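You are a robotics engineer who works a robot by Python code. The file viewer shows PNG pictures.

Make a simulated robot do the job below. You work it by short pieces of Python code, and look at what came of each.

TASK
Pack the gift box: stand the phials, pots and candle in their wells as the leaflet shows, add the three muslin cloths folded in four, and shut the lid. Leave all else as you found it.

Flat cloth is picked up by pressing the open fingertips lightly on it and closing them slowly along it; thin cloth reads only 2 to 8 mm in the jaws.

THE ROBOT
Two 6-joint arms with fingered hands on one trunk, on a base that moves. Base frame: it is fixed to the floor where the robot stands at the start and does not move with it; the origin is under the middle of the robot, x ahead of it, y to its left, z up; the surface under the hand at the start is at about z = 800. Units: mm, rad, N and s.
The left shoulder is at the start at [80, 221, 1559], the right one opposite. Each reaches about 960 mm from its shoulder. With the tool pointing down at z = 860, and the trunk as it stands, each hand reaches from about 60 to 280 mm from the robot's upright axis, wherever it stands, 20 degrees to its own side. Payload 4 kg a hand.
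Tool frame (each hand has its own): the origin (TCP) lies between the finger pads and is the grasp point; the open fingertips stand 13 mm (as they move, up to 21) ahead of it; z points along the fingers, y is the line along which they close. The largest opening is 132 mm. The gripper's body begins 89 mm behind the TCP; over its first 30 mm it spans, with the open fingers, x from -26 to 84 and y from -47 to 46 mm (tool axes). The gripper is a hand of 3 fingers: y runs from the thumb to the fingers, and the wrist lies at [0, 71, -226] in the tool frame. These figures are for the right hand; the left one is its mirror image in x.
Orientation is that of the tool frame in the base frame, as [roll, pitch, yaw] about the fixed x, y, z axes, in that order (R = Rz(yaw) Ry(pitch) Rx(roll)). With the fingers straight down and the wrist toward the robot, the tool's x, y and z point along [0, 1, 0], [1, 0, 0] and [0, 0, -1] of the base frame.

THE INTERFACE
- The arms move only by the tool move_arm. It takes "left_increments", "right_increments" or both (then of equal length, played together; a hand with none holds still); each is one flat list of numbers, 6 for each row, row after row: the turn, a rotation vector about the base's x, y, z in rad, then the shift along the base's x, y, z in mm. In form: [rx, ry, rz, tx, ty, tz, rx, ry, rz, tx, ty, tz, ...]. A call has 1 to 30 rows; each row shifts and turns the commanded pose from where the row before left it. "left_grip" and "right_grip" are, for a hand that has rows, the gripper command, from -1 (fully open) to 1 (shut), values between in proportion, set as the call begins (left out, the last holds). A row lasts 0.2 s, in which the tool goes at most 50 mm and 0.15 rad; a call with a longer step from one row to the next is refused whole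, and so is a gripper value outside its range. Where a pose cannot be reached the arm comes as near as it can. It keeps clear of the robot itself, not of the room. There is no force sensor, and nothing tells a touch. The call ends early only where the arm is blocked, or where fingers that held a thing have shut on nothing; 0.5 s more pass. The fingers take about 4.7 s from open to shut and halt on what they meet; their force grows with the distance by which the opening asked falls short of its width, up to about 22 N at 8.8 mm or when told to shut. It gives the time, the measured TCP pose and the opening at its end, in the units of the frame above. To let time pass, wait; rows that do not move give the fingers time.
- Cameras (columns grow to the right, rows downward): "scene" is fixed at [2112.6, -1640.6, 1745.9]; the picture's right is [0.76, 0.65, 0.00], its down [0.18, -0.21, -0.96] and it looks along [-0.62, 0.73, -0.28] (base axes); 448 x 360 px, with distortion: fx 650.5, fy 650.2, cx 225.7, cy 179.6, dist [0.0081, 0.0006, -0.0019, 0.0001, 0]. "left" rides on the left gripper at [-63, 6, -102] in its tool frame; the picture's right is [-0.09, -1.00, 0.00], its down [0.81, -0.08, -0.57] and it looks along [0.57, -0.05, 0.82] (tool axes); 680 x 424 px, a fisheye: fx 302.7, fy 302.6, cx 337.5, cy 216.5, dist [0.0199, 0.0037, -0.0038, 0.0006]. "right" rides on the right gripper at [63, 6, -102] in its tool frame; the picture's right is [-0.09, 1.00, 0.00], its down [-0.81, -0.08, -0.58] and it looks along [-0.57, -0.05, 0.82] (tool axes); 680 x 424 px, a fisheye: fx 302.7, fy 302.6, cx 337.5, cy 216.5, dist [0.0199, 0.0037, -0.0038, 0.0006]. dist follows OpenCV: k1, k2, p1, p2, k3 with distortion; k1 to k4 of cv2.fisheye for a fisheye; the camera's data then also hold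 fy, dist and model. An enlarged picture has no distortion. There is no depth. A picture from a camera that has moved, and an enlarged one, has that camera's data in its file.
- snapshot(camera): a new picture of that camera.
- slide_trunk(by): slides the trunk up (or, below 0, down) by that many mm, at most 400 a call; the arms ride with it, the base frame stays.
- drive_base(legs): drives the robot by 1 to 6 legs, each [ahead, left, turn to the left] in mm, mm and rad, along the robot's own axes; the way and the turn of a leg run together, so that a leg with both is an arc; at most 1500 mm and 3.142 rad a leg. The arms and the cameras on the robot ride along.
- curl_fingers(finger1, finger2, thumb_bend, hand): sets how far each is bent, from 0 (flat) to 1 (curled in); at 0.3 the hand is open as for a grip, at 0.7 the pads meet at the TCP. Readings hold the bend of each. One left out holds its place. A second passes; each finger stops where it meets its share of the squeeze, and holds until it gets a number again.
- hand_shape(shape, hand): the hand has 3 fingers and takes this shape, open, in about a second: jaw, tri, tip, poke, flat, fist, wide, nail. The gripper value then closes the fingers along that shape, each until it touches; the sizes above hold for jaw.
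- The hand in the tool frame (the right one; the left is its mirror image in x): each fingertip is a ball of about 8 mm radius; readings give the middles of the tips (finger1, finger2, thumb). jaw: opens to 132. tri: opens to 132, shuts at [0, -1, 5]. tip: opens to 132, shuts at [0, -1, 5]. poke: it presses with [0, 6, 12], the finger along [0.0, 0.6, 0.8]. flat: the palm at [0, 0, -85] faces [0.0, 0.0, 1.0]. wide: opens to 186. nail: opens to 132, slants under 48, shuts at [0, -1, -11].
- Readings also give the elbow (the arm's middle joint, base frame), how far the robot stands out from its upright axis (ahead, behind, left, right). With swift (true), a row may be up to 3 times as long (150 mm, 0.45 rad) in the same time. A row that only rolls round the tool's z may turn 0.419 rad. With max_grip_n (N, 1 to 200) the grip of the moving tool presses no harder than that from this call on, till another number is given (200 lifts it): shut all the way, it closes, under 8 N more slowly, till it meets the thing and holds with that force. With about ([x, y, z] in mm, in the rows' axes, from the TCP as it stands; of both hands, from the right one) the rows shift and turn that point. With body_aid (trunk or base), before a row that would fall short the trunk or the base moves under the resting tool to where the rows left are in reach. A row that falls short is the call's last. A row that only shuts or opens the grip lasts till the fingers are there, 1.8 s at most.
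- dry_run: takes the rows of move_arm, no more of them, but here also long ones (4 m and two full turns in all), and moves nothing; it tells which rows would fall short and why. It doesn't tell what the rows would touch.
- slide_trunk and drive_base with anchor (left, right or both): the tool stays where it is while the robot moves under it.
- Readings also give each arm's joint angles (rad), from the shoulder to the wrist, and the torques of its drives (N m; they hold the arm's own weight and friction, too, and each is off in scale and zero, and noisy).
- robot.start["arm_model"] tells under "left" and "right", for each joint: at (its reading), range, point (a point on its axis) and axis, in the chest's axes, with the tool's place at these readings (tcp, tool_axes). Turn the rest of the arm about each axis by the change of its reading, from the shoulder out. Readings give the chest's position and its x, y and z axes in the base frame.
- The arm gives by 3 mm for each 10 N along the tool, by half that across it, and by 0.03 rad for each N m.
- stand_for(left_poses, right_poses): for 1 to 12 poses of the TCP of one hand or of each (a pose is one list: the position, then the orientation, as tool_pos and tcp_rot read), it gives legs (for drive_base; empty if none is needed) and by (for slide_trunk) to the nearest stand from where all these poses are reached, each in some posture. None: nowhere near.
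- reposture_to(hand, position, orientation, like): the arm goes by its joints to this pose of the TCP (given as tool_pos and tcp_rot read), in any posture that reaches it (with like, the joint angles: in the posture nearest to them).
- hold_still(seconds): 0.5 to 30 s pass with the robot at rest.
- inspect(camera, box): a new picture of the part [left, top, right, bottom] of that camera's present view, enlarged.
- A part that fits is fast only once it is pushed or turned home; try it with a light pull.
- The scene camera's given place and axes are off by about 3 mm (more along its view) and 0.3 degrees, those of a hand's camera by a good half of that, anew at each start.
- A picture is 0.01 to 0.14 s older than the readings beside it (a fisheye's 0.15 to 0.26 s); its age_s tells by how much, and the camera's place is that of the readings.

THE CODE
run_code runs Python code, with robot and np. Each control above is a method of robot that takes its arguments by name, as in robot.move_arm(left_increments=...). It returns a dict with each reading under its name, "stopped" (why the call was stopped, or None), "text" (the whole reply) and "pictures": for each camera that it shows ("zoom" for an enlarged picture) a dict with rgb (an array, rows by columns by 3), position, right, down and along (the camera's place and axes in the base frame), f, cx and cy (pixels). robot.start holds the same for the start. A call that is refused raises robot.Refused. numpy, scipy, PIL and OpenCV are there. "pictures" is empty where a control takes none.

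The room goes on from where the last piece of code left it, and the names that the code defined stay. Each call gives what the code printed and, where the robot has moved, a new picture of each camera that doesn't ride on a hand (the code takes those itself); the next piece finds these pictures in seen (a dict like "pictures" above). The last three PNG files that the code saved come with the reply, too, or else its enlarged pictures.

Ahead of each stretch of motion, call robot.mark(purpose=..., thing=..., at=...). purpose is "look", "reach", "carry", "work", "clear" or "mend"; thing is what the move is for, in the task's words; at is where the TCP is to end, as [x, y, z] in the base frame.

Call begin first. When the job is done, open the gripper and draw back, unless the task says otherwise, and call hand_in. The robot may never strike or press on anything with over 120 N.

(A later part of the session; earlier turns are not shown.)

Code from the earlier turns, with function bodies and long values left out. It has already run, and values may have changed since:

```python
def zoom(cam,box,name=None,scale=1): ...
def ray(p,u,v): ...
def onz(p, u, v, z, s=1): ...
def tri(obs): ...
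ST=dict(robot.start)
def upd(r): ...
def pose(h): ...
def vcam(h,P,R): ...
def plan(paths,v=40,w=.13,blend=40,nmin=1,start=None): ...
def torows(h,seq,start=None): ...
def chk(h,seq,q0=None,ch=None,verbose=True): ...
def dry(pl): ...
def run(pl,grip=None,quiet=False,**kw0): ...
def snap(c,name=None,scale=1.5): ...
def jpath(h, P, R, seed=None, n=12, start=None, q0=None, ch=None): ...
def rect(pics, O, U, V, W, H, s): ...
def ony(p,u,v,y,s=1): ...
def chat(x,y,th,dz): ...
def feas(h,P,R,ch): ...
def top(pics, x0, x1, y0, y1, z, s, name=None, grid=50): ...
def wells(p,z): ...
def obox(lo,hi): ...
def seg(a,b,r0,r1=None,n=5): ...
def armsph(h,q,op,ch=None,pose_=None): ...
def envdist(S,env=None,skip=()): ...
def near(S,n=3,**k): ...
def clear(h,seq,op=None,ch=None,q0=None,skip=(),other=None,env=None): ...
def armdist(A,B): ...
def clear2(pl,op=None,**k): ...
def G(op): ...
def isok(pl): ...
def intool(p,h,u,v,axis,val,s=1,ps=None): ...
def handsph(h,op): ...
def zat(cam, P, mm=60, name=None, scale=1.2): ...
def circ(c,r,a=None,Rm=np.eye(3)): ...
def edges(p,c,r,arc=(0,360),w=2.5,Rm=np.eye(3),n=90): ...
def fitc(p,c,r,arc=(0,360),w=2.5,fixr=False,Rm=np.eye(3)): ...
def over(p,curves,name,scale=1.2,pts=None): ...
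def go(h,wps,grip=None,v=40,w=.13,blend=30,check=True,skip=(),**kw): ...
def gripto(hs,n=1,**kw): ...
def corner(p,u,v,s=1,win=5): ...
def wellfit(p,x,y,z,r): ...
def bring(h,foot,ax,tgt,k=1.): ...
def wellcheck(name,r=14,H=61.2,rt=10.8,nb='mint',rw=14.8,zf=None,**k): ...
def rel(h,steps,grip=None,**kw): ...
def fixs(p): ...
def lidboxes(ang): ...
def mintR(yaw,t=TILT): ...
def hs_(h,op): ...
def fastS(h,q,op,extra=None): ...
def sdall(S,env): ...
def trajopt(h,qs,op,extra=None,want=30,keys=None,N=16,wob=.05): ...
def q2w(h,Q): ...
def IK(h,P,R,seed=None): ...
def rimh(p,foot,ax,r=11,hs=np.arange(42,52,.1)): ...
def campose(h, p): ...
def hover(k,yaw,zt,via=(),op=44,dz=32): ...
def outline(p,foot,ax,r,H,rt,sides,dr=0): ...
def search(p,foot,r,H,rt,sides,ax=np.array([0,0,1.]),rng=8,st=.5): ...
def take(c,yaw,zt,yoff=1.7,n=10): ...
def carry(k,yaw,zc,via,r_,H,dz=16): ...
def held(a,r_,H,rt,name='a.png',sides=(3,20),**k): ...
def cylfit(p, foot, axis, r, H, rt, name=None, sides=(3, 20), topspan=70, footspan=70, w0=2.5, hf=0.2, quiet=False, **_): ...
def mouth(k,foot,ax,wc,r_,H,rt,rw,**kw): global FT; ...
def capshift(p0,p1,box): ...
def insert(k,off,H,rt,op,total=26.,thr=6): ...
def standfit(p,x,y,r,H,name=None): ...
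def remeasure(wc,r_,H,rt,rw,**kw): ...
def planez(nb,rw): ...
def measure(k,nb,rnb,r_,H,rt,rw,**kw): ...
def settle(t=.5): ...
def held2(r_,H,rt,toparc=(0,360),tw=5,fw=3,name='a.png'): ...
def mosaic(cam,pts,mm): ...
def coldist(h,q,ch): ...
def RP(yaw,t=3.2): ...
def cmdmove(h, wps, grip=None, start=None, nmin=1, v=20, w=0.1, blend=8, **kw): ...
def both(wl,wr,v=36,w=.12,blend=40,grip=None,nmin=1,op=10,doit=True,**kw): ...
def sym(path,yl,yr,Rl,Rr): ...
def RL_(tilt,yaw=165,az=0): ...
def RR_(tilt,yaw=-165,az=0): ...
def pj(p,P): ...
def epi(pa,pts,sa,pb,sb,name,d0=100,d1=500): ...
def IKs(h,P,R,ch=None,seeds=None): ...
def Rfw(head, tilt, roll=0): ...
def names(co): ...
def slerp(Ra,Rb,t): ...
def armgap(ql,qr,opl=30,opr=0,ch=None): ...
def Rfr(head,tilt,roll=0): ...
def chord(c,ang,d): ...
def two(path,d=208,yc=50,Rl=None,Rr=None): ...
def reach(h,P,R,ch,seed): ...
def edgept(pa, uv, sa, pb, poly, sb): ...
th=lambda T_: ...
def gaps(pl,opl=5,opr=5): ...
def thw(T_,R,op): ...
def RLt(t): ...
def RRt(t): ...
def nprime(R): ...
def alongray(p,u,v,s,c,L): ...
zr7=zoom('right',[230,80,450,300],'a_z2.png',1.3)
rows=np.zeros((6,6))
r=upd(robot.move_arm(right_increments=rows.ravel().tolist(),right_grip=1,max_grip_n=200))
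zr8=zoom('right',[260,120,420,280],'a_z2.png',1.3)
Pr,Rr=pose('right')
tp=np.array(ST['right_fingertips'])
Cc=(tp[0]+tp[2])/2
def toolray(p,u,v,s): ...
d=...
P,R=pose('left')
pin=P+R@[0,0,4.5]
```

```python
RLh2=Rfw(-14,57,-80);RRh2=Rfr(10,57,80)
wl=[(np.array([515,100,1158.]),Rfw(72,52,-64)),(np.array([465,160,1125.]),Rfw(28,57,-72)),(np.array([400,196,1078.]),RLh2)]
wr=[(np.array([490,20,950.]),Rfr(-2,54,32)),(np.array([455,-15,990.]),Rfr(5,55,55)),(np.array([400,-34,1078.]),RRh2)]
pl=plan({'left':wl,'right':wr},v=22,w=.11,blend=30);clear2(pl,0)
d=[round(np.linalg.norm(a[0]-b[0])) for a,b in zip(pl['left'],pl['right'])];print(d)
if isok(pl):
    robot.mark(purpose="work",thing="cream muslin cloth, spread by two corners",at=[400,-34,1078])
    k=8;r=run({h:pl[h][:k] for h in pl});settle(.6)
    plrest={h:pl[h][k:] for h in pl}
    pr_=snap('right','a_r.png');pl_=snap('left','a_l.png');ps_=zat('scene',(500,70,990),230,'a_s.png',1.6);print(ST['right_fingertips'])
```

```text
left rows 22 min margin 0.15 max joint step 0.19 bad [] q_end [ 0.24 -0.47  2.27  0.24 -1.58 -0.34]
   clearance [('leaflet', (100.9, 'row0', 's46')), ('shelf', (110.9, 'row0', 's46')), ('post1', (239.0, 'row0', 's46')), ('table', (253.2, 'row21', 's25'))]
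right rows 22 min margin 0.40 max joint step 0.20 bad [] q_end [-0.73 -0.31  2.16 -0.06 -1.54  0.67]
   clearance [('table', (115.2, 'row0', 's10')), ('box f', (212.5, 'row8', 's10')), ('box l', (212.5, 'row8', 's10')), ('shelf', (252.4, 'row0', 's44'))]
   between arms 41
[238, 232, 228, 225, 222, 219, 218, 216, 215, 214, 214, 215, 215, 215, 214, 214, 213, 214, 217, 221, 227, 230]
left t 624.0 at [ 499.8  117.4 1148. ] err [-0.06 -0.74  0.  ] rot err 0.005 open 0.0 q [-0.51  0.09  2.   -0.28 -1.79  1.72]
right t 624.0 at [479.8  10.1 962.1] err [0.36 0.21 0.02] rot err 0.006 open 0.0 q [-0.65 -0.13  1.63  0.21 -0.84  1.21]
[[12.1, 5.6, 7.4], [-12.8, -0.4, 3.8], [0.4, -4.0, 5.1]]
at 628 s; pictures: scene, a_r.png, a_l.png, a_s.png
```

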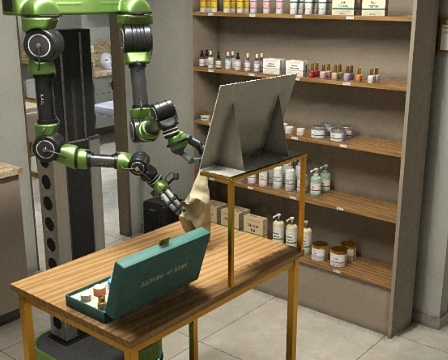

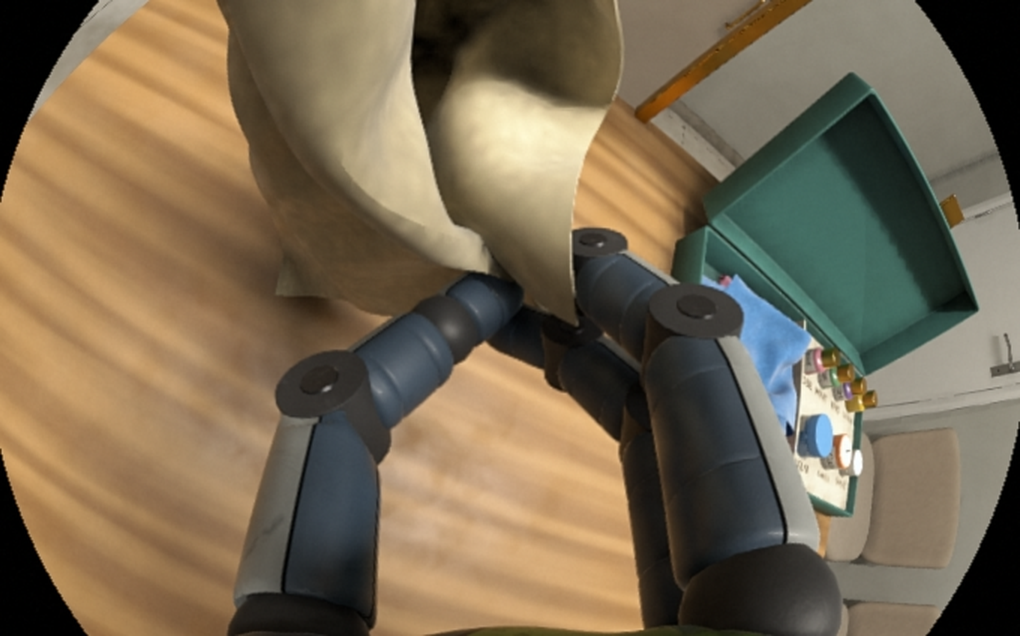

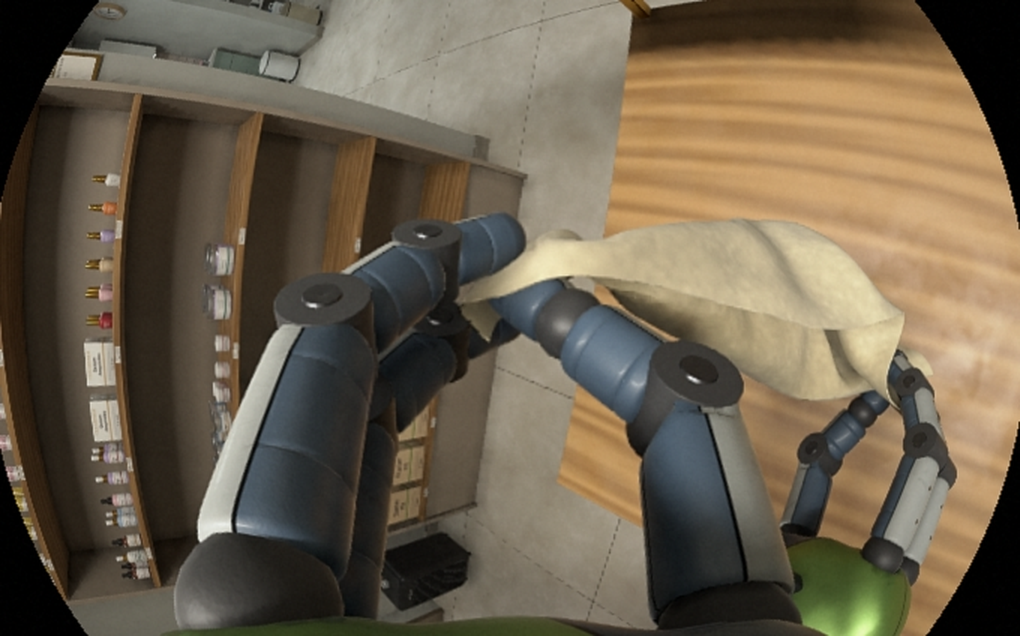

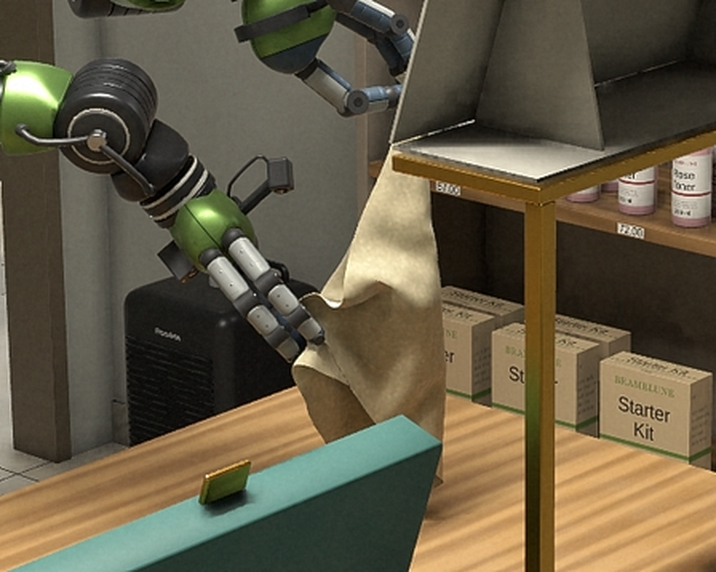

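```python
RL4=Rfw(78,50,-62);PL4=np.array([515,85,1162.]);pin=PL4+RL4@[0,0,4.5]
RG3=Rfr(-12,54,20);cont=pin+[-31,-12,-231];T3=cont-RG3@[6,.8,6.2]
pl=plan({'left':[(PL4,RL4)],'right':[(T3,RG3)]},v=16,w=.08,blend=30);clear2(pl,0);print(T3,[round(np.linalg.norm(a[0]-b[0])) for a,b in zip(pl['left'],pl['right'])])
if isok(pl):
    robot.mark(purpose="mend",thing="cream muslin cloth, free the caught fold",at=T3.round().tolist())
    run(pl)
    d=RG3@np.array([0,8,0.]);rows=np.zeros((5,6));rows[:4,3:]=d/4
    r=upd(robot.move_arm(right_increments=rows.ravel().tolist(),right_grip=G(17)));print(r['stopped'],r['right_opening'],r['right_tool_pos'])
    settle(1.)
    pr_=snap('right','a_r.png');zr9=zoom('right',[230,80,450,300],'a_z2.png',1.3)
```

```text
left rows 8 min margin 0.17 max joint step 0.06 bad [] q_end [-0.53  0.29  1.79 -0.32 -1.84  2.12]
   clearance [('leaflet', (142.2, 'row7', 's46')), ('shelf', (143.7, 'row7', 's46')), ('post1', (274.3, 'row7', 's46')), ('table', (329.9, 'row0', 's25'))]
right rows 8 min margin 0.76 max joint step 0.19 bad [] q_end [-0.88  0.05  1.29 -0.36 -0.48  2.24]
   clearance [('table', (109.1, 'row7', 's10')), ('box f', (215.7, 'row0', 's10')), ('box l', (215.7, 'row0', 's10')), ('shelf', (270.8, 'row0', 's5'))]
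   between arms 56
[476.14  76.87 926.97] [216, 216, 218, 220, 224, 229, 235, 238]
left t 635.7 at [ 514.3   84.9 1161.4] err [-0.7 -0.1 -0.6] rot err 0.007 open 0.0 q [-0.54  0.28  1.81 -0.33 -1.84  2.11]
right t 635.7 at [476.3  76.2 926.9] err [ 0.16 -0.67 -0.07] rot err 0.008 open 0.0 q [-0.89  0.03  1.3  -0.38 -0.48  2.25]
None 18.4 [476.0, 68.6, 929.7]
at 639 s; pictures: scene, a_r.png, a_z2.png
```

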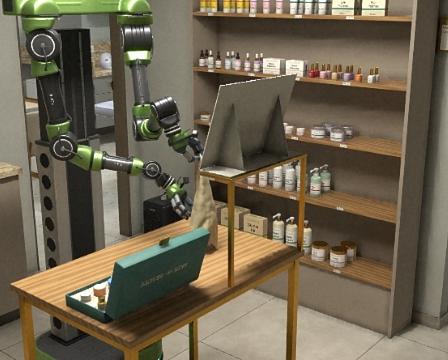

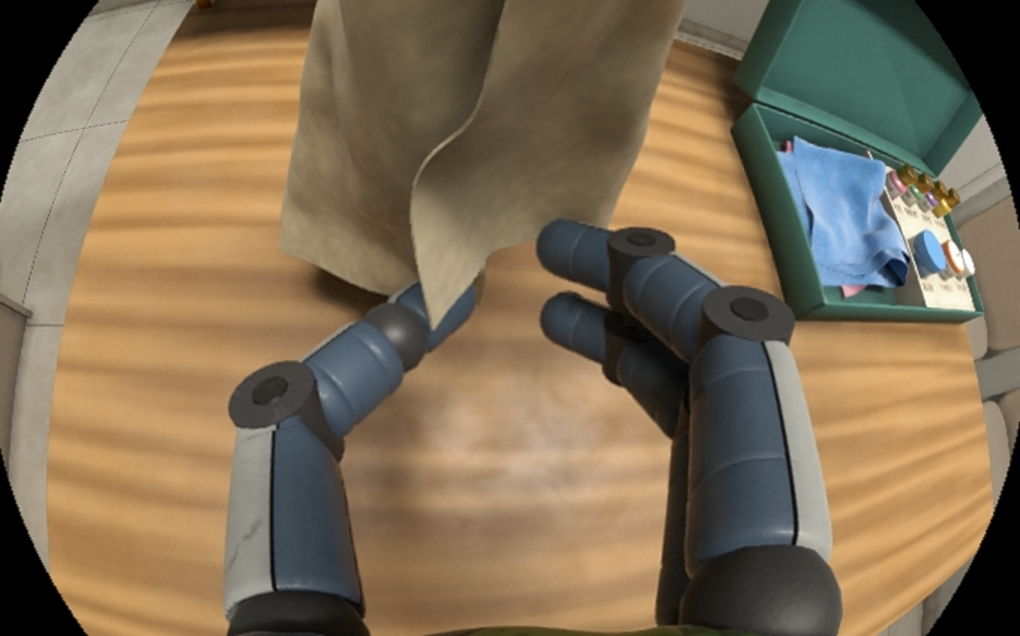

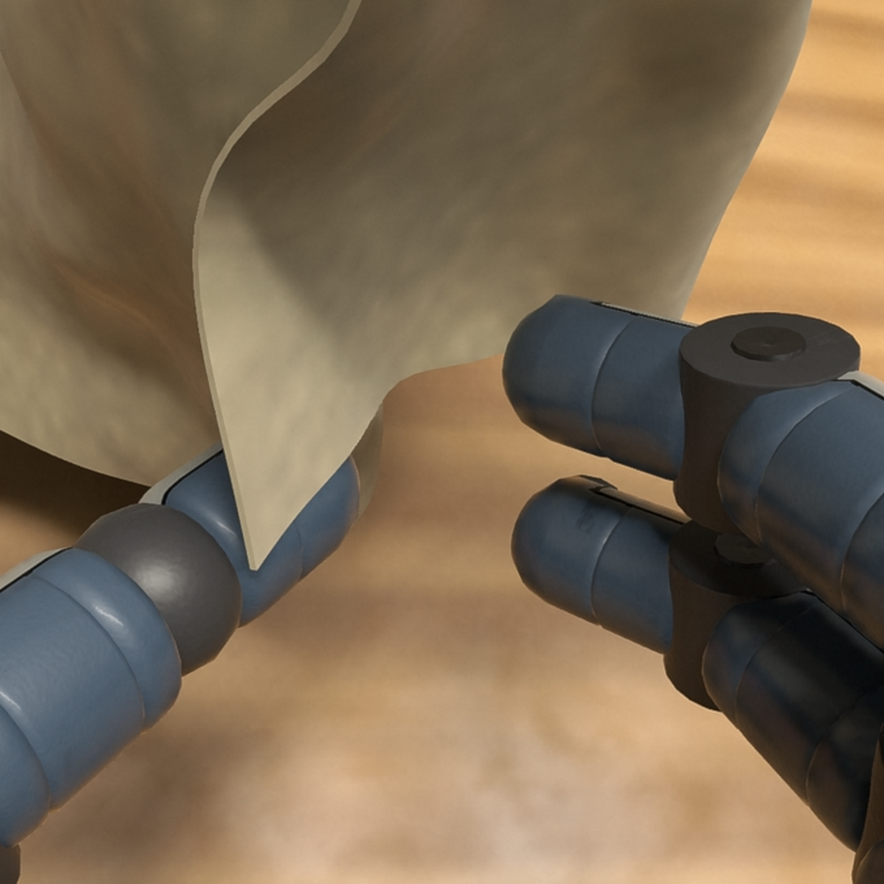

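```python
Pr,Rr=pose('right');th=Pr+Rr@np.array(ST['right_fingertips'][2]);print(th)
P,R=pose('left');pin=P+R@[0,0,4.5]
for L in(232,240,248): 
    X=alongray(zr9,255,570,1.3,pin,L);print(L,X,X-th)
RG4=Rfr(-24,50,44);T4=th-RG4@np.array(ST['right_fingertips'][2])
pl=plan({'right':[(T4,RG4)]},v=10,w=.07);clear2(pl,18);print(T4,RG4[:,1])
if isok(pl):
    robot.mark(purpose="reach",thing="cream muslin cloth, second corner",at=T4.round().tolist())
    run(pl);settle(.8)
    pr_=snap('right','a_r.png');zr10=zoom('right',[230,80,450,300],'a_z2.png',1.3)
```

```text
[479.48  84.41 922.41]
232 [466.65  89.07 931.61] [-12.83   4.66   9.2 ]
240 [469.35  88.6  922.9 ] [-10.13   4.19   0.48]
248 [472.03  88.13 914.27] [-7.45  3.72 -8.15]
right rows 6 min margin 0.83 max joint step 0.08 bad [] q_end [-0.88  0.15  1.28 -0.22 -0.88  1.98]
   clearance [('table', (113.9, 'row2', 's20')), ('box f', (246.5, 'row0', 's10')), ('box l', (246.5, 'row0', 's10')), ('shelf', (262.5, 'row5', 's44'))]
   between arms 35
[478.23  71.42 934.35] [ 0.12 -0.84  0.53]
right t 640.7 at [478.1  70.6 933.5] err [-0.13 -0.82 -0.85] rot err 0.002 open 18.4 q [-0.89  0.13  1.29 -0.23 -0.88  2.  ]
at 642 s; pictures: scene, a_r.png, a_z2.png
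```

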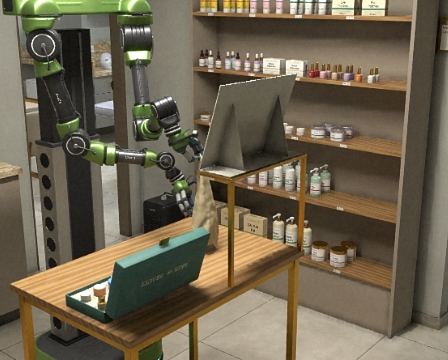

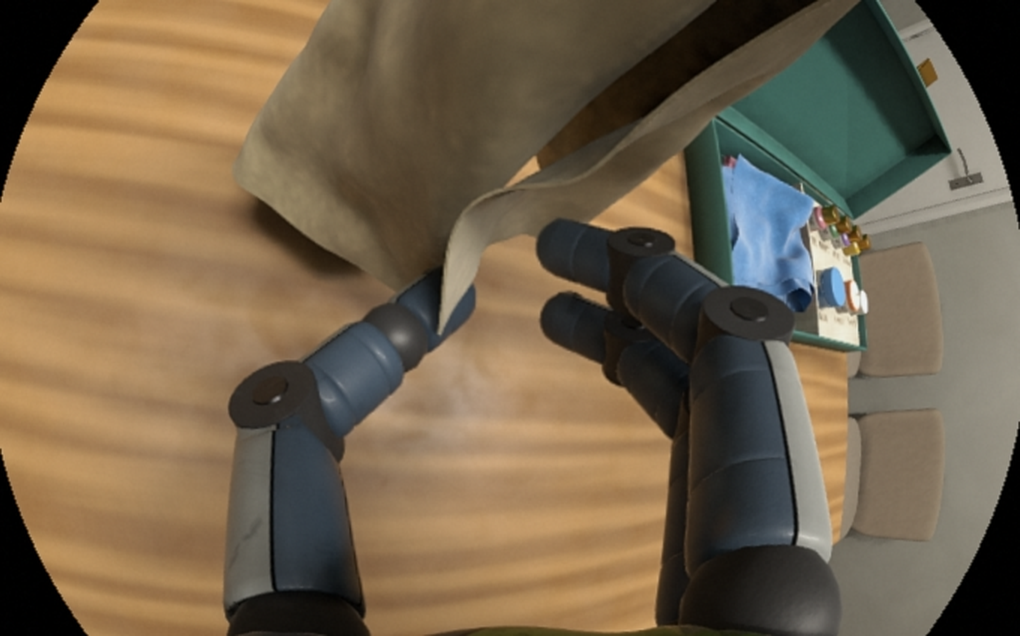

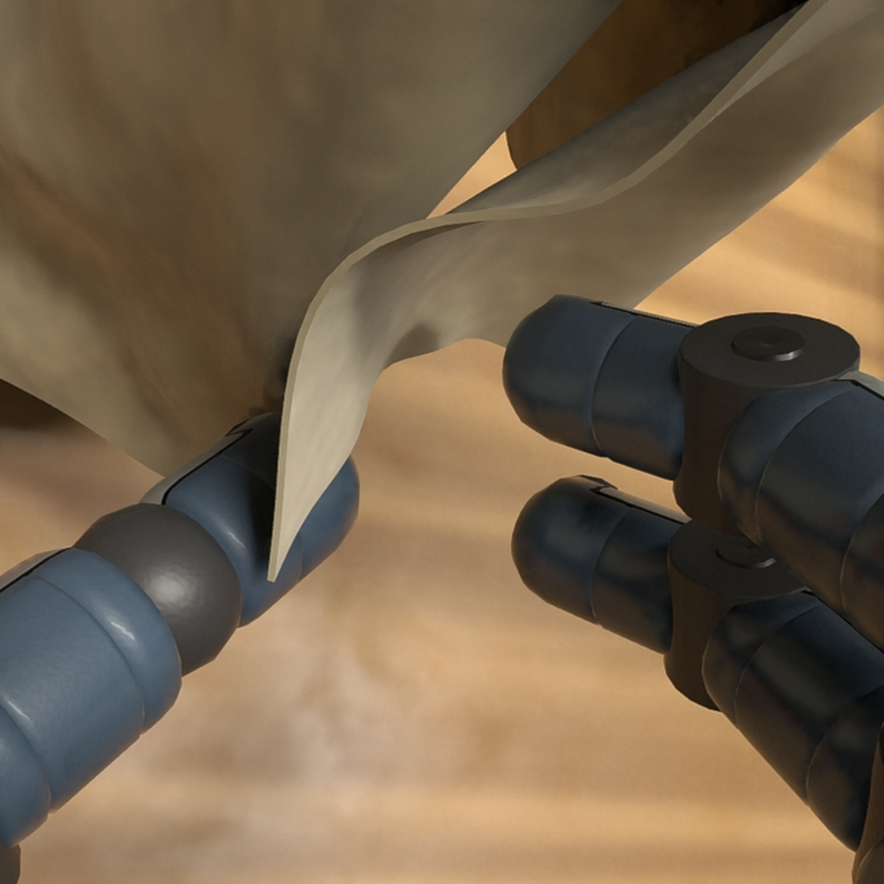

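```python
Pr,Rr=pose('right');tl=lambda X:np.round(Rr.T@(X-Pr),1)
X,e=tri([(zr9,255,570,1.3),(zr10,273,580,1.3)]);print('A',X,e,tl(X),np.linalg.norm(X-pin))
near9=[(255,570),(232,480),(212,390),(198,300),(197,240),(210,180),(245,125),(300,78),(340,40),(358,0)]
for uv in((280,490),(287,400),(305,325),(345,265),(420,226),(530,212),(620,188)):
    X,e,q=edgept(zr10,uv,1.3,zr9,near9,1.3);print('near',uv,X,e,q.round(),tl(X))
bot9=[(255,570),(300,512),(345,462),(370,425),(390,388),(420,372),(500,357)]
for uv in((300,525),(335,475),(360,430),(380,375),(440,348),(480,340)):
    X,e,q=edgept(zr10,uv,1.3,zr9,bot9,1.3);print('bot',uv,X,e,q.round(),tl(X))
print(ST['right_fingertips'])
```

```text
A [466.95  88.87 932.01] [0.5, 0.5] [ -0.9 -17.5 -12.4] 231.54418361215014
near (280, 490) [474.56  92.21 942.06] [0.0, 0.0] [227. 458.] [ 11.5 -14.1 -14.6]
near (287, 400) [481.63  94.19 947.75] [0.0, 0.0] [208. 362.] [ 20.5 -11.9 -13.9]
near (305, 325) [486.66  95.17 953.57] [0.0, 0.0] [198. 279.] [ 27.7  -9.1 -14.5]
near (345, 265) [489.76  94.64 960.38] [0.0, 0.0] [205. 203.] [ 33.4  -4.7 -16.5]
near (420, 226) [490.54  92.09 968.49] [0.0, 0.0] [240. 133.] [ 37.2   1.9 -20.4]
near (530, 212) [489.25  87.81 977.14] [0.0, 0.0] [307.  71.] [ 39.2   9.9 -25.5]
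near (620, 188) [488.68  85.35 984.1 ] [0.0, 0.0] [356.   6.] [ 41.5  15.6 -29.6]
bot (300, 525) [474.5   84.12 927.07] [0.0, 0.0] [298. 514.] [ -0.4 -15.3  -2.4]
bot (335, 475) [481.48  79.01 923.75] [0.1, 0.1] [339. 469.] [  0.4 -12.    6.2]
bot (360, 430) [488.37  74.79 920.71] [0.0, 0.0] [369. 426.] [ 1.8 -9.3 14.3]
bot (380, 375) [498.64  68.91 912.83] [0.0, 0.0] [401. 382.] [ 2.1 -7.4 28.4]
bot (440, 348) [509.58  53.29 900.03] [0.0, 0.0] [486. 360.] [-4.1  0.1 49.2]
bot (480, 340) [506.2   53.53 910.38] [1.7, 1.7] [500. 357.] [-0.7  5.  40.1]
[[12.2, 17.1, 5.3], [-11.3, 15.6, 4.5], [0.1, -17.1, 4.5]]
at 642 s; pictures: none, as the robot has not moved
```

```python
wps=[(Pr+Rr@[0,-8,-5],Rr),(Pr+Rr@[12,-7,-5.5],Rr)]
robot.mark(purpose="reach",thing="cream muslin cloth, second corner",at=wps[-1][0].round().tolist())
pl=plan({'right':wps},v=6,w=.07,blend=3);clear2(pl,18)
run(pl);settle(.8)
zr11=zoom('right',[230,80,450,300],'a_z2.png',1.3)
```

```text
right rows 5 min margin 0.97 max joint step 0.02 bad [] q_end [-0.89  0.18  1.26 -0.23 -0.89  2.  ]
   clearance [('table', (112.9, 'row1', 's20')), ('box f', (252.3, 'row0', 's10')), ('box l', (252.3, 'row0', 's10')), ('shelf', (256.3, 'row4', 's44'))]
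   between arms 26
right t 643.0 at [482.1  83.5 940.2] err [ 0.03 -0.13 -0.11] rot err 0.002 open 18.4 q [-0.9   0.17  1.27 -0.23 -0.9   2.01]
at 644 s; pictures: scene, a_z2.png
```

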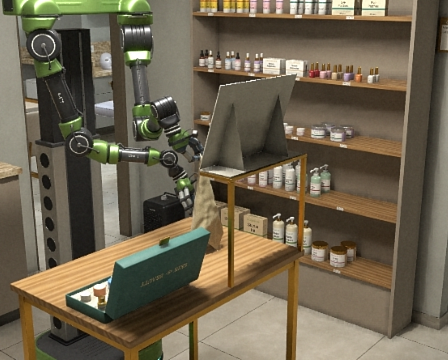

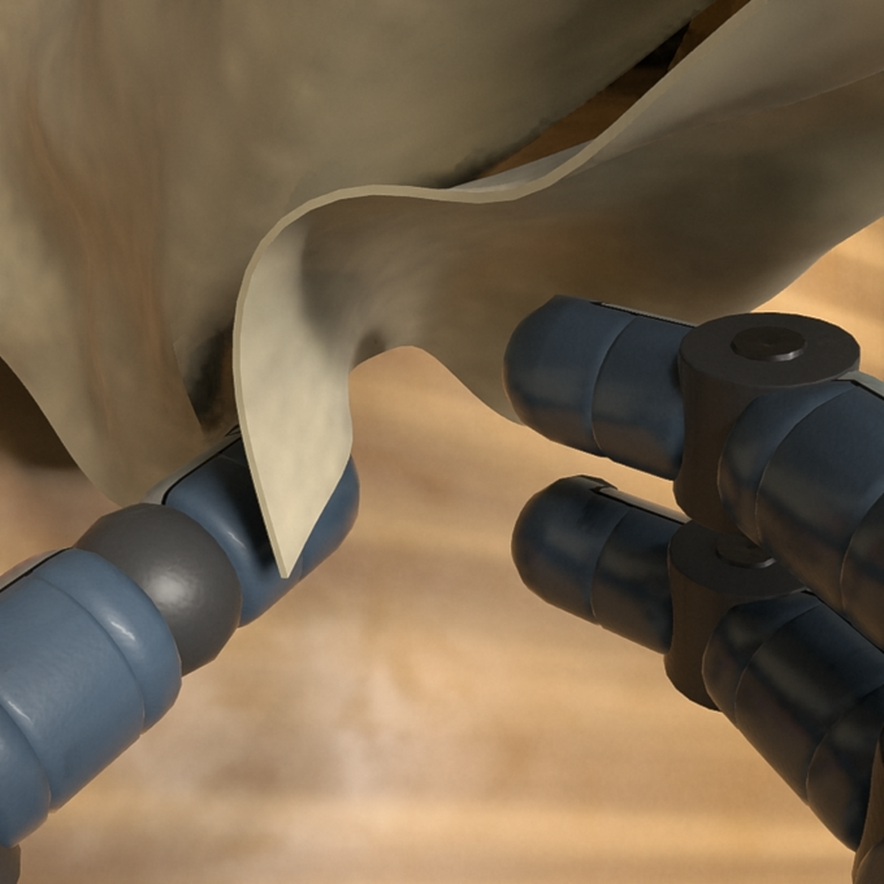

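```python
Pr,Rr=pose('right');d=Rr@np.array([2,-11,-1.]);rows=np.zeros((6,6));rows[:4,3:]=d/4
robot.mark(purpose="reach",thing="cream muslin cloth, second corner",at=(Pr+d).round().tolist())
r=upd(robot.move_arm(right_increments=rows.ravel().tolist(),right_grip=1,max_grip_n=200));print(r['stopped'],r['right_opening'],r['right_tool_pos'],r['right_fingertips'])
settle(.6)
pr_=snap('right','a_r.png');zr12=zoom('right',[260,120,420,280],'a_z2.png',1.3)
```

```text
None 0.0 [482.0, 93.9, 936.6] [[12.0, 3.5, 6.4], [-11.9, -1.3, 5.1], [-0.1, -5.2, 3.4]]
at 649 s; pictures: scene, a_r.png, a_z2.png
```

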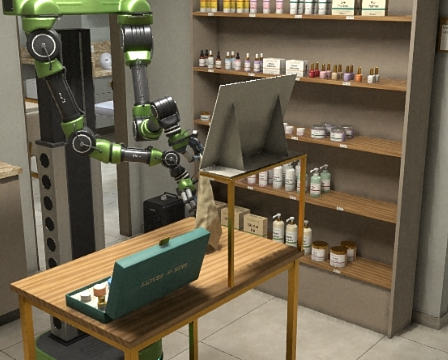

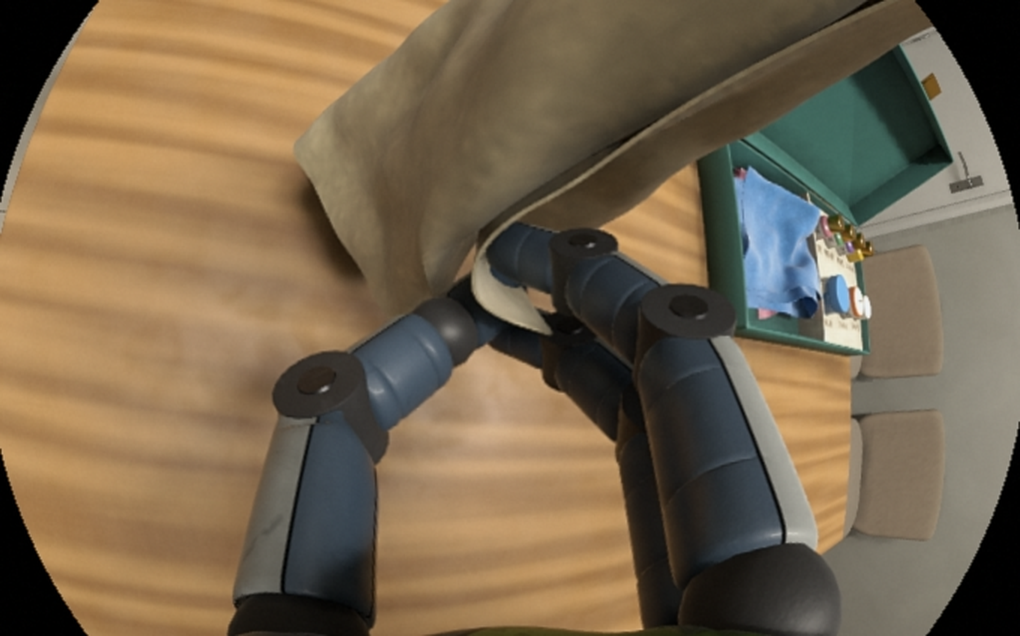

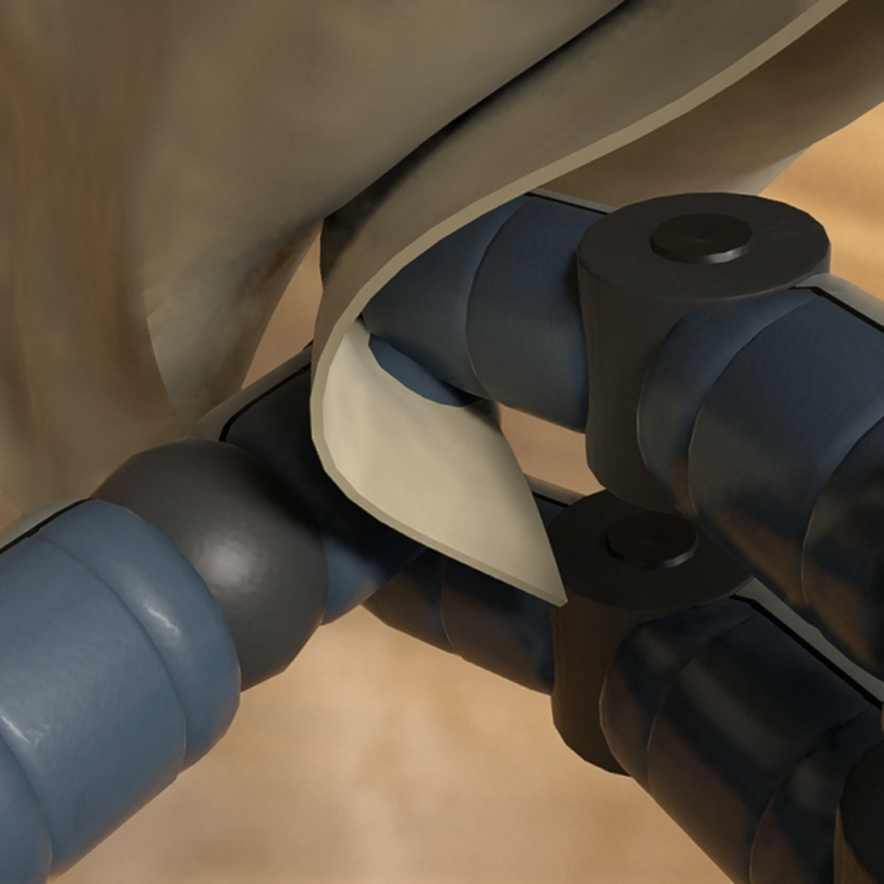

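```python
wl=[(np.array([500,125,1152.]),Rfw(55,53,-66)),(np.array([460,175,1122.]),Rfw(20,57,-73)),(np.array([400,205,1078.]),RLh2)]
wr=[(np.array([468,30,955.]),Rfr(-12,52,52)),(np.array([445,-18,998.]),Rfr(0,55,65)),(np.array([400,-45,1078.]),RRh2)]
pl=plan({'left':wl,'right':wr},v=24,w=.11,blend=30);clear2(pl,0)
d=[round(np.linalg.norm(a[0]-b[0])) for a,b in zip(pl['left'],pl['right'])];print(d)
if isok(pl):
    robot.mark(purpose="work",thing="cream muslin cloth, spread by two corners",at=[400,-45,1078])
    r=run(pl);settle(1.)
    pr_=snap('right','a_r.png');pl_=snap('left','a_l.png');ps_=zat('scene',(420,80,960),230,'a_s.png',1.6);print(ST['right_fingertips'])
```

```text
left rows 18 min margin 0.18 max joint step 0.19 bad [] q_end [ 0.28 -0.46  2.27  0.25 -1.6  -0.38]
   clearance [('leaflet', (148.7, 'row0', 's46')), ('shelf', (149.4, 'row0', 's46')), ('table', (253.2, 'row17', 's25')), ('post1', (280.8, 'row0', 's46'))]
right rows 18 min margin 0.39 max joint step 0.13 bad [] q_end [-0.7  -0.33  2.18 -0.05 -1.53  0.64]
   clearance [('table', (123.3, 'row0', 's20')), ('box f', (223.7, 'row8', 's10')), ('box l', (223.7, 'row8', 's10')), ('shelf', (260.7, 'row0', 's45'))]
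   between arms 29
[224, 219, 217, 216, 216, 216, 216, 217, 219, 222, 224, 226, 227, 229, 233, 238, 246, 250]
left t 658.4 at [ 400.8  204.1 1078.5] err [ 0.8 -0.9  0.5] rot err 0.007 open 0.0 q [ 0.28 -0.47  2.28  0.25 -1.59 -0.38]
right t 658.4 at [ 399.5  -44.1 1078.1] err [-0.5  0.9  0.1] rot err 0.006 open 0.0 q [-0.7  -0.34  2.19 -0.06 -1.54  0.65]
[[12.0, 3.4, 6.6], [-11.9, -1.3, 5.1], [0.1, -3.5, 3.2]]
at 663 s; pictures: scene, a_r.png, a_l.png, a_s.png
```

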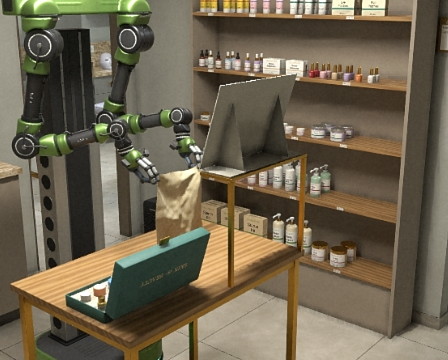

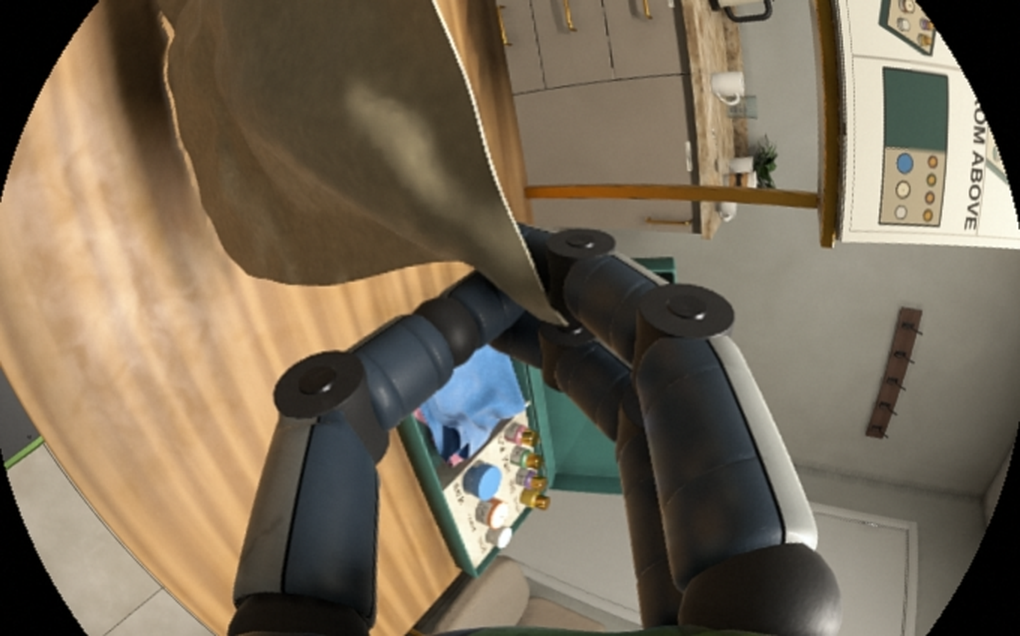

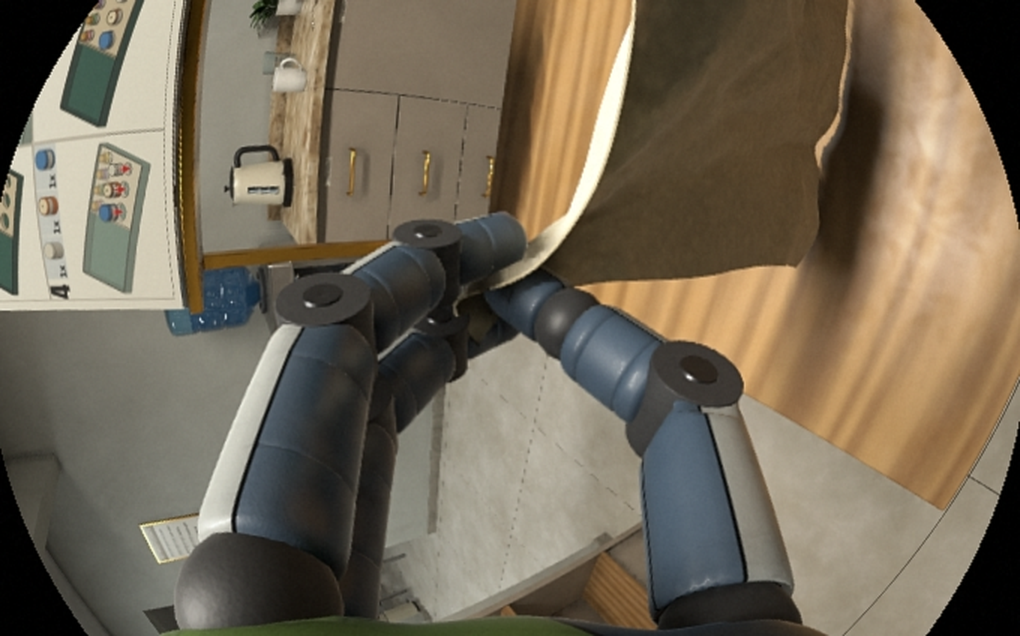

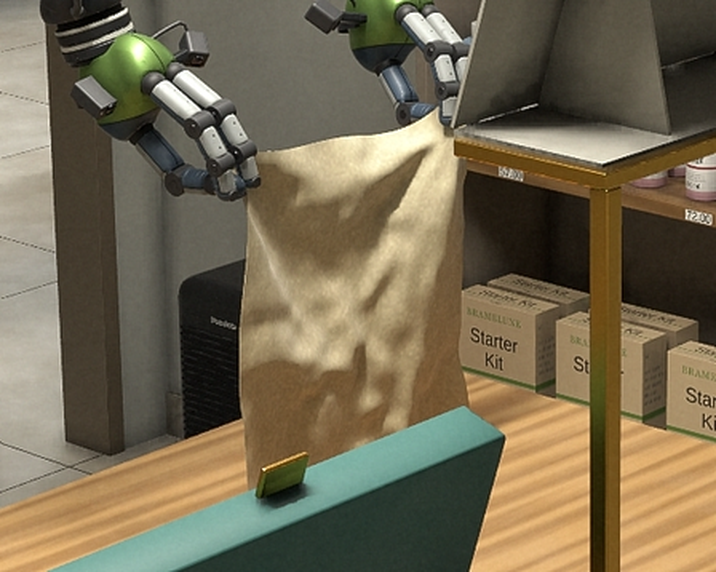

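```python
for uv in((798,266),(818,225),(820,175),(840,115),(848,10)): print('L',uv,onz(pl_,*uv,818,1.5))
for uv in((245,272),(225,250),(200,195),(178,130),(168,50)): print('R',uv,onz(pr_,*uv,818,1.5))
zl=zoom('left',[470,0,620,210],'a_z1.png',1.2);zr=zoom('right',[70,0,240,210],'a_z2.png',1.2)
```

```text
L (798, 266) [408.95 206.85 818.  ]
L (818, 225) [402.8  174.54 818.  ]
L (820, 175) [410.15 140.54 818.  ]
L (840, 115) [404.2   95.86 818.  ]
L (848, 10) [407.95  17.05 818.  ]
R (245, 272) [426.79 -61.49 818.  ]
R (225, 250) [417.76 -40.34 818.  ]
R (200, 195) [412.66   3.07 818.  ]
R (178, 130) [409.8  51.6 818. ]
R (168, 50) [414.98 109.93 818.  ]
at 668 s; pictures: a_z1.png, a_z2.png
```

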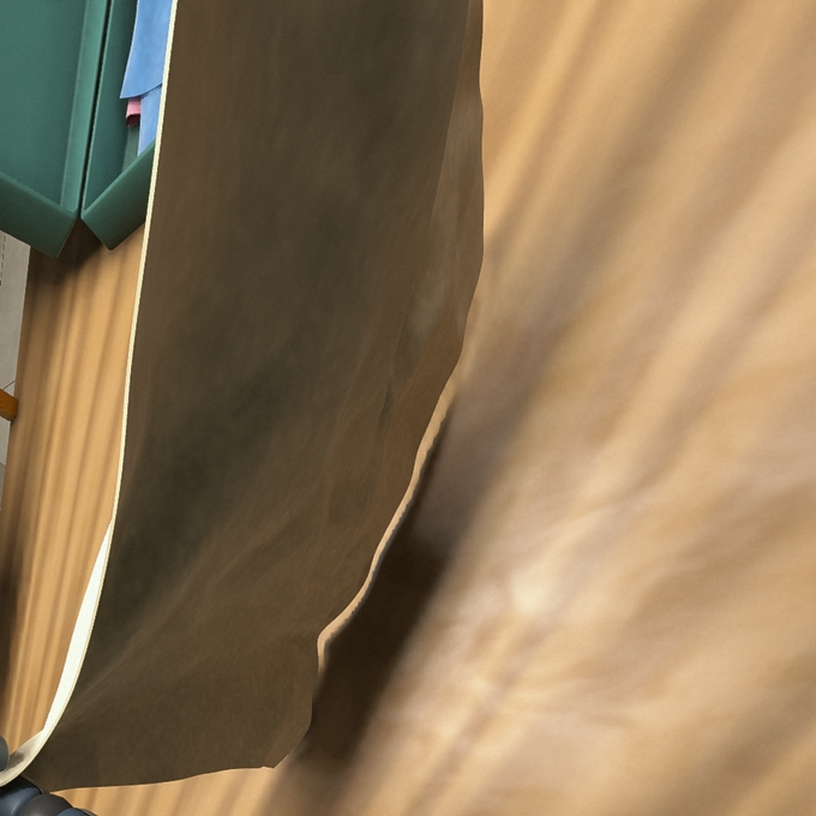

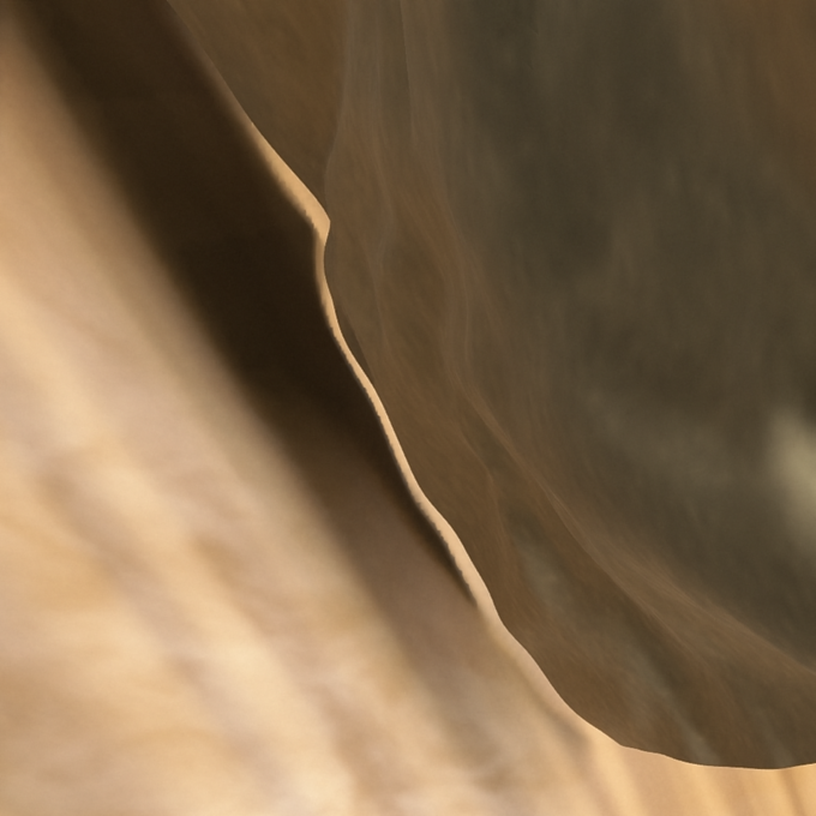

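```python
def RLc(t): return Rfw(-12,t,-82)
def RRc(t): return Rfr(8,t,82)
xz=[(428,1060,57),(482,1038,56),(536,995,54),(588,941,52)]
wl=[(np.array([x,207,z],float),RLc(t)) for x,z,t in xz];wr=[(np.array([x,-47,z],float),RRc(t)) for x,z,t in xz]
pl=plan({'left':wl,'right':wr},v=22,w=.11,blend=30);clear2(pl,0)
if isok(pl):
    robot.mark(purpose="work",thing="cream muslin cloth, lay the lower half",at=[588,-47,941])
    r=run(pl);settle(.6)
    pr_=snap('right','a_r.png');pl_=snap('left','a_l.png');ps_=zat('scene',(520,80,880),200,'a_s.png',1.6)
```

```text
left rows 12 min margin 0.33 max joint step 0.10 bad [] q_end [ 0.12  0.08  1.41  0.16 -1.32 -0.26]
   clearance [('table', (121.1, 'row11', 's25')), ('shelf', (189.6, 'row9', 's5')), ('leaflet', (200.4, 'row9', 's5')), ('post2', (225.5, 'row11', 's0'))]
right rows 12 min margin 0.42 max joint step 0.10 bad [] q_end [-0.4   0.16  1.32  0.03 -1.25  0.36]
   clearance [('table', (121.1, 'row11', 's25')), ('box l', (155.2, 'row11', 's25')), ('box f', (155.3, 'row11', 's25')), ('lid l', (181.1, 'row11', 's10'))]
   between arms 105
left t 676.0 at [587.8 207.1 940.7] err [-0.2  0.1 -0.3] rot err 0.004 open 0.0 q [ 0.12  0.06  1.44  0.15 -1.33 -0.26]
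right t 676.0 at [588.7 -47.1 941. ] err [ 0.7 -0.1  0. ] rot err 0.002 open 0.0 q [-0.4   0.14  1.34  0.03 -1.25  0.36]
at 680 s; pictures: scene, a_r.png, a_l.png, a_s.png
```

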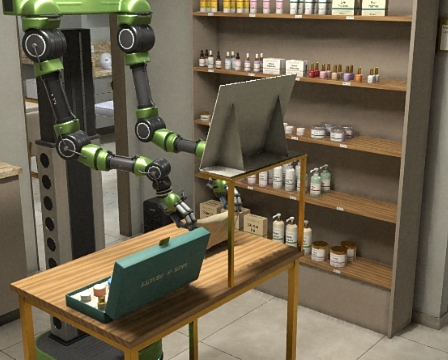

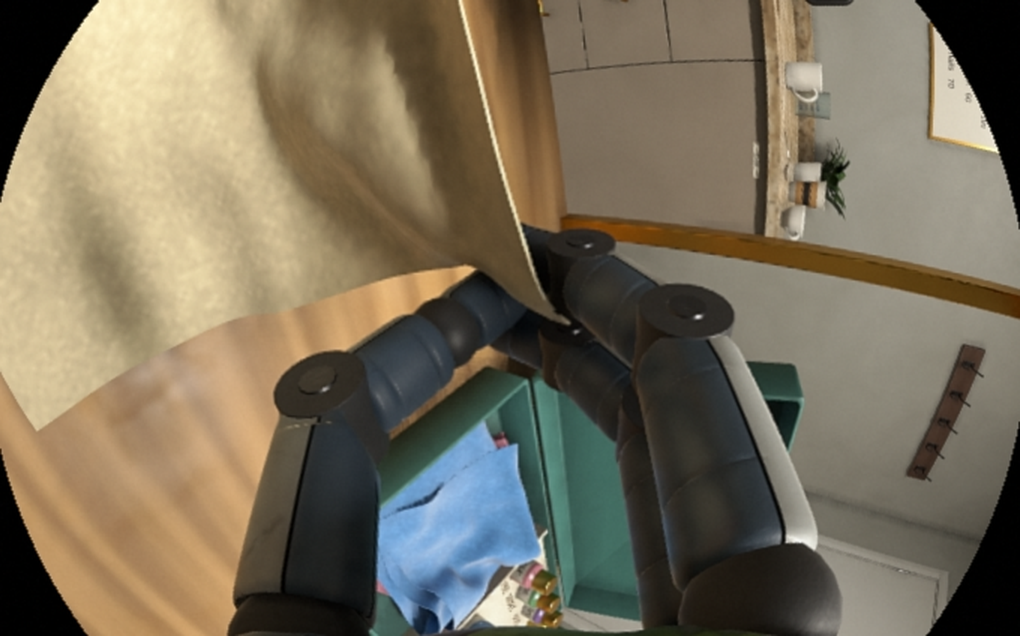

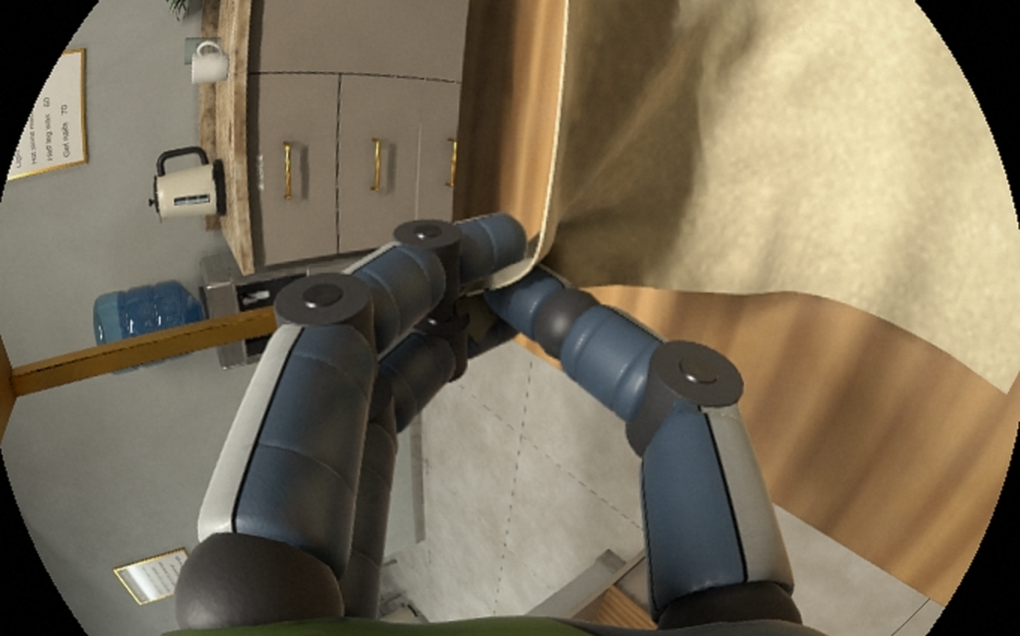

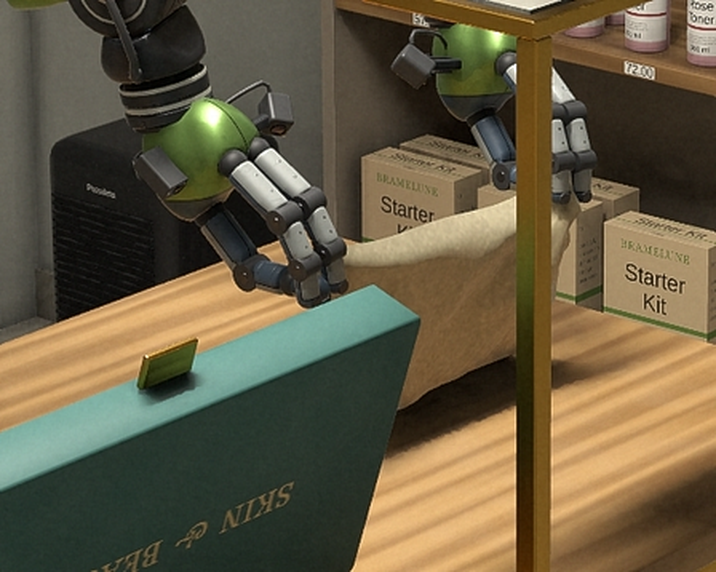

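```python
cl=onz(pl_,1007,394,802,1.5);cr=onz(pr_,37,431,802,1.5);print(cl,cr,np.linalg.norm(cl-cr))
print(onz(pl_,900,320,803,1.5),onz(pl_,810,295,803,1.5),onz(pr_,150,360,803,1.5),onz(pr_,230,322,803,1.5))
```

```text
[436.53 214.09 802.  ] [442.36 -61.42 802.  ] 275.5754599560045
[496.21 206.44 803.  ] [539.13 212.44 803.  ] [506.15 -60.87 803.  ] [548.4  -63.61 803.  ]
at 680 s; pictures: none, as the robot has not moved
```

```python
wl=[(np.array([540,207,900.]),RLc(47)),(np.array([470,207,831.]),RLc(38))]
wr=[(np.array([546,-51,900.]),RRc(47)),(np.array([478,-54,831.]),RRc(38))]
pl=plan({'left':wl,'right':wr},v=22,w=.11,blend=30);clear2(pl,0)
if isok(pl):
    robot.mark(purpose="work",thing="cream muslin cloth, first fold",at=[478,-54,831])
    r=run(pl);settle(.6)
    pr_=snap('right','a_r.png');pl_=snap('left','a_l.png');ps_=zat('scene',(520,80,850),200,'a_s.png',1.6)
```

```text
left rows 9 min margin 0.68 max joint step 0.03 bad [] q_end [ 0.11 -0.04  1.3   0.08 -1.32 -0.24]
   clearance [('table', (14.2, 'row8', 's20')), ('shelf', (200.5, 'row0', 's15')), ('leaflet', (208.0, 'row0', 's49')), ('post2', (232.8, 'row0', 's0'))]
right rows 9 min margin 0.75 max joint step 0.03 bad [] q_end [-0.46  0.07  1.17  0.1  -1.24  0.41]
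   clearance [('table', (14.2, 'row8', 's20')), ('box f', (113.6, 'row7', 's11')), ('box l', (113.6, 'row7', 's11')), ('lid l', (183.3, 'row0', 's10'))]
   between arms 104
left t 684.9 at [470.1 206.6 831.2] err [ 0.1 -0.4  0.2] rot err 0.008 open 0.0 q [ 0.11 -0.05  1.32  0.08 -1.32 -0.24]
right t 684.9 at [477.6 -54.  830.8] err [-0.4  0.  -0.2] rot err 0.007 open 0.0 q [-0.47  0.06  1.19  0.1  -1.24  0.41]
at 686 s; pictures: scene, a_r.png, a_l.png, a_s.png
```

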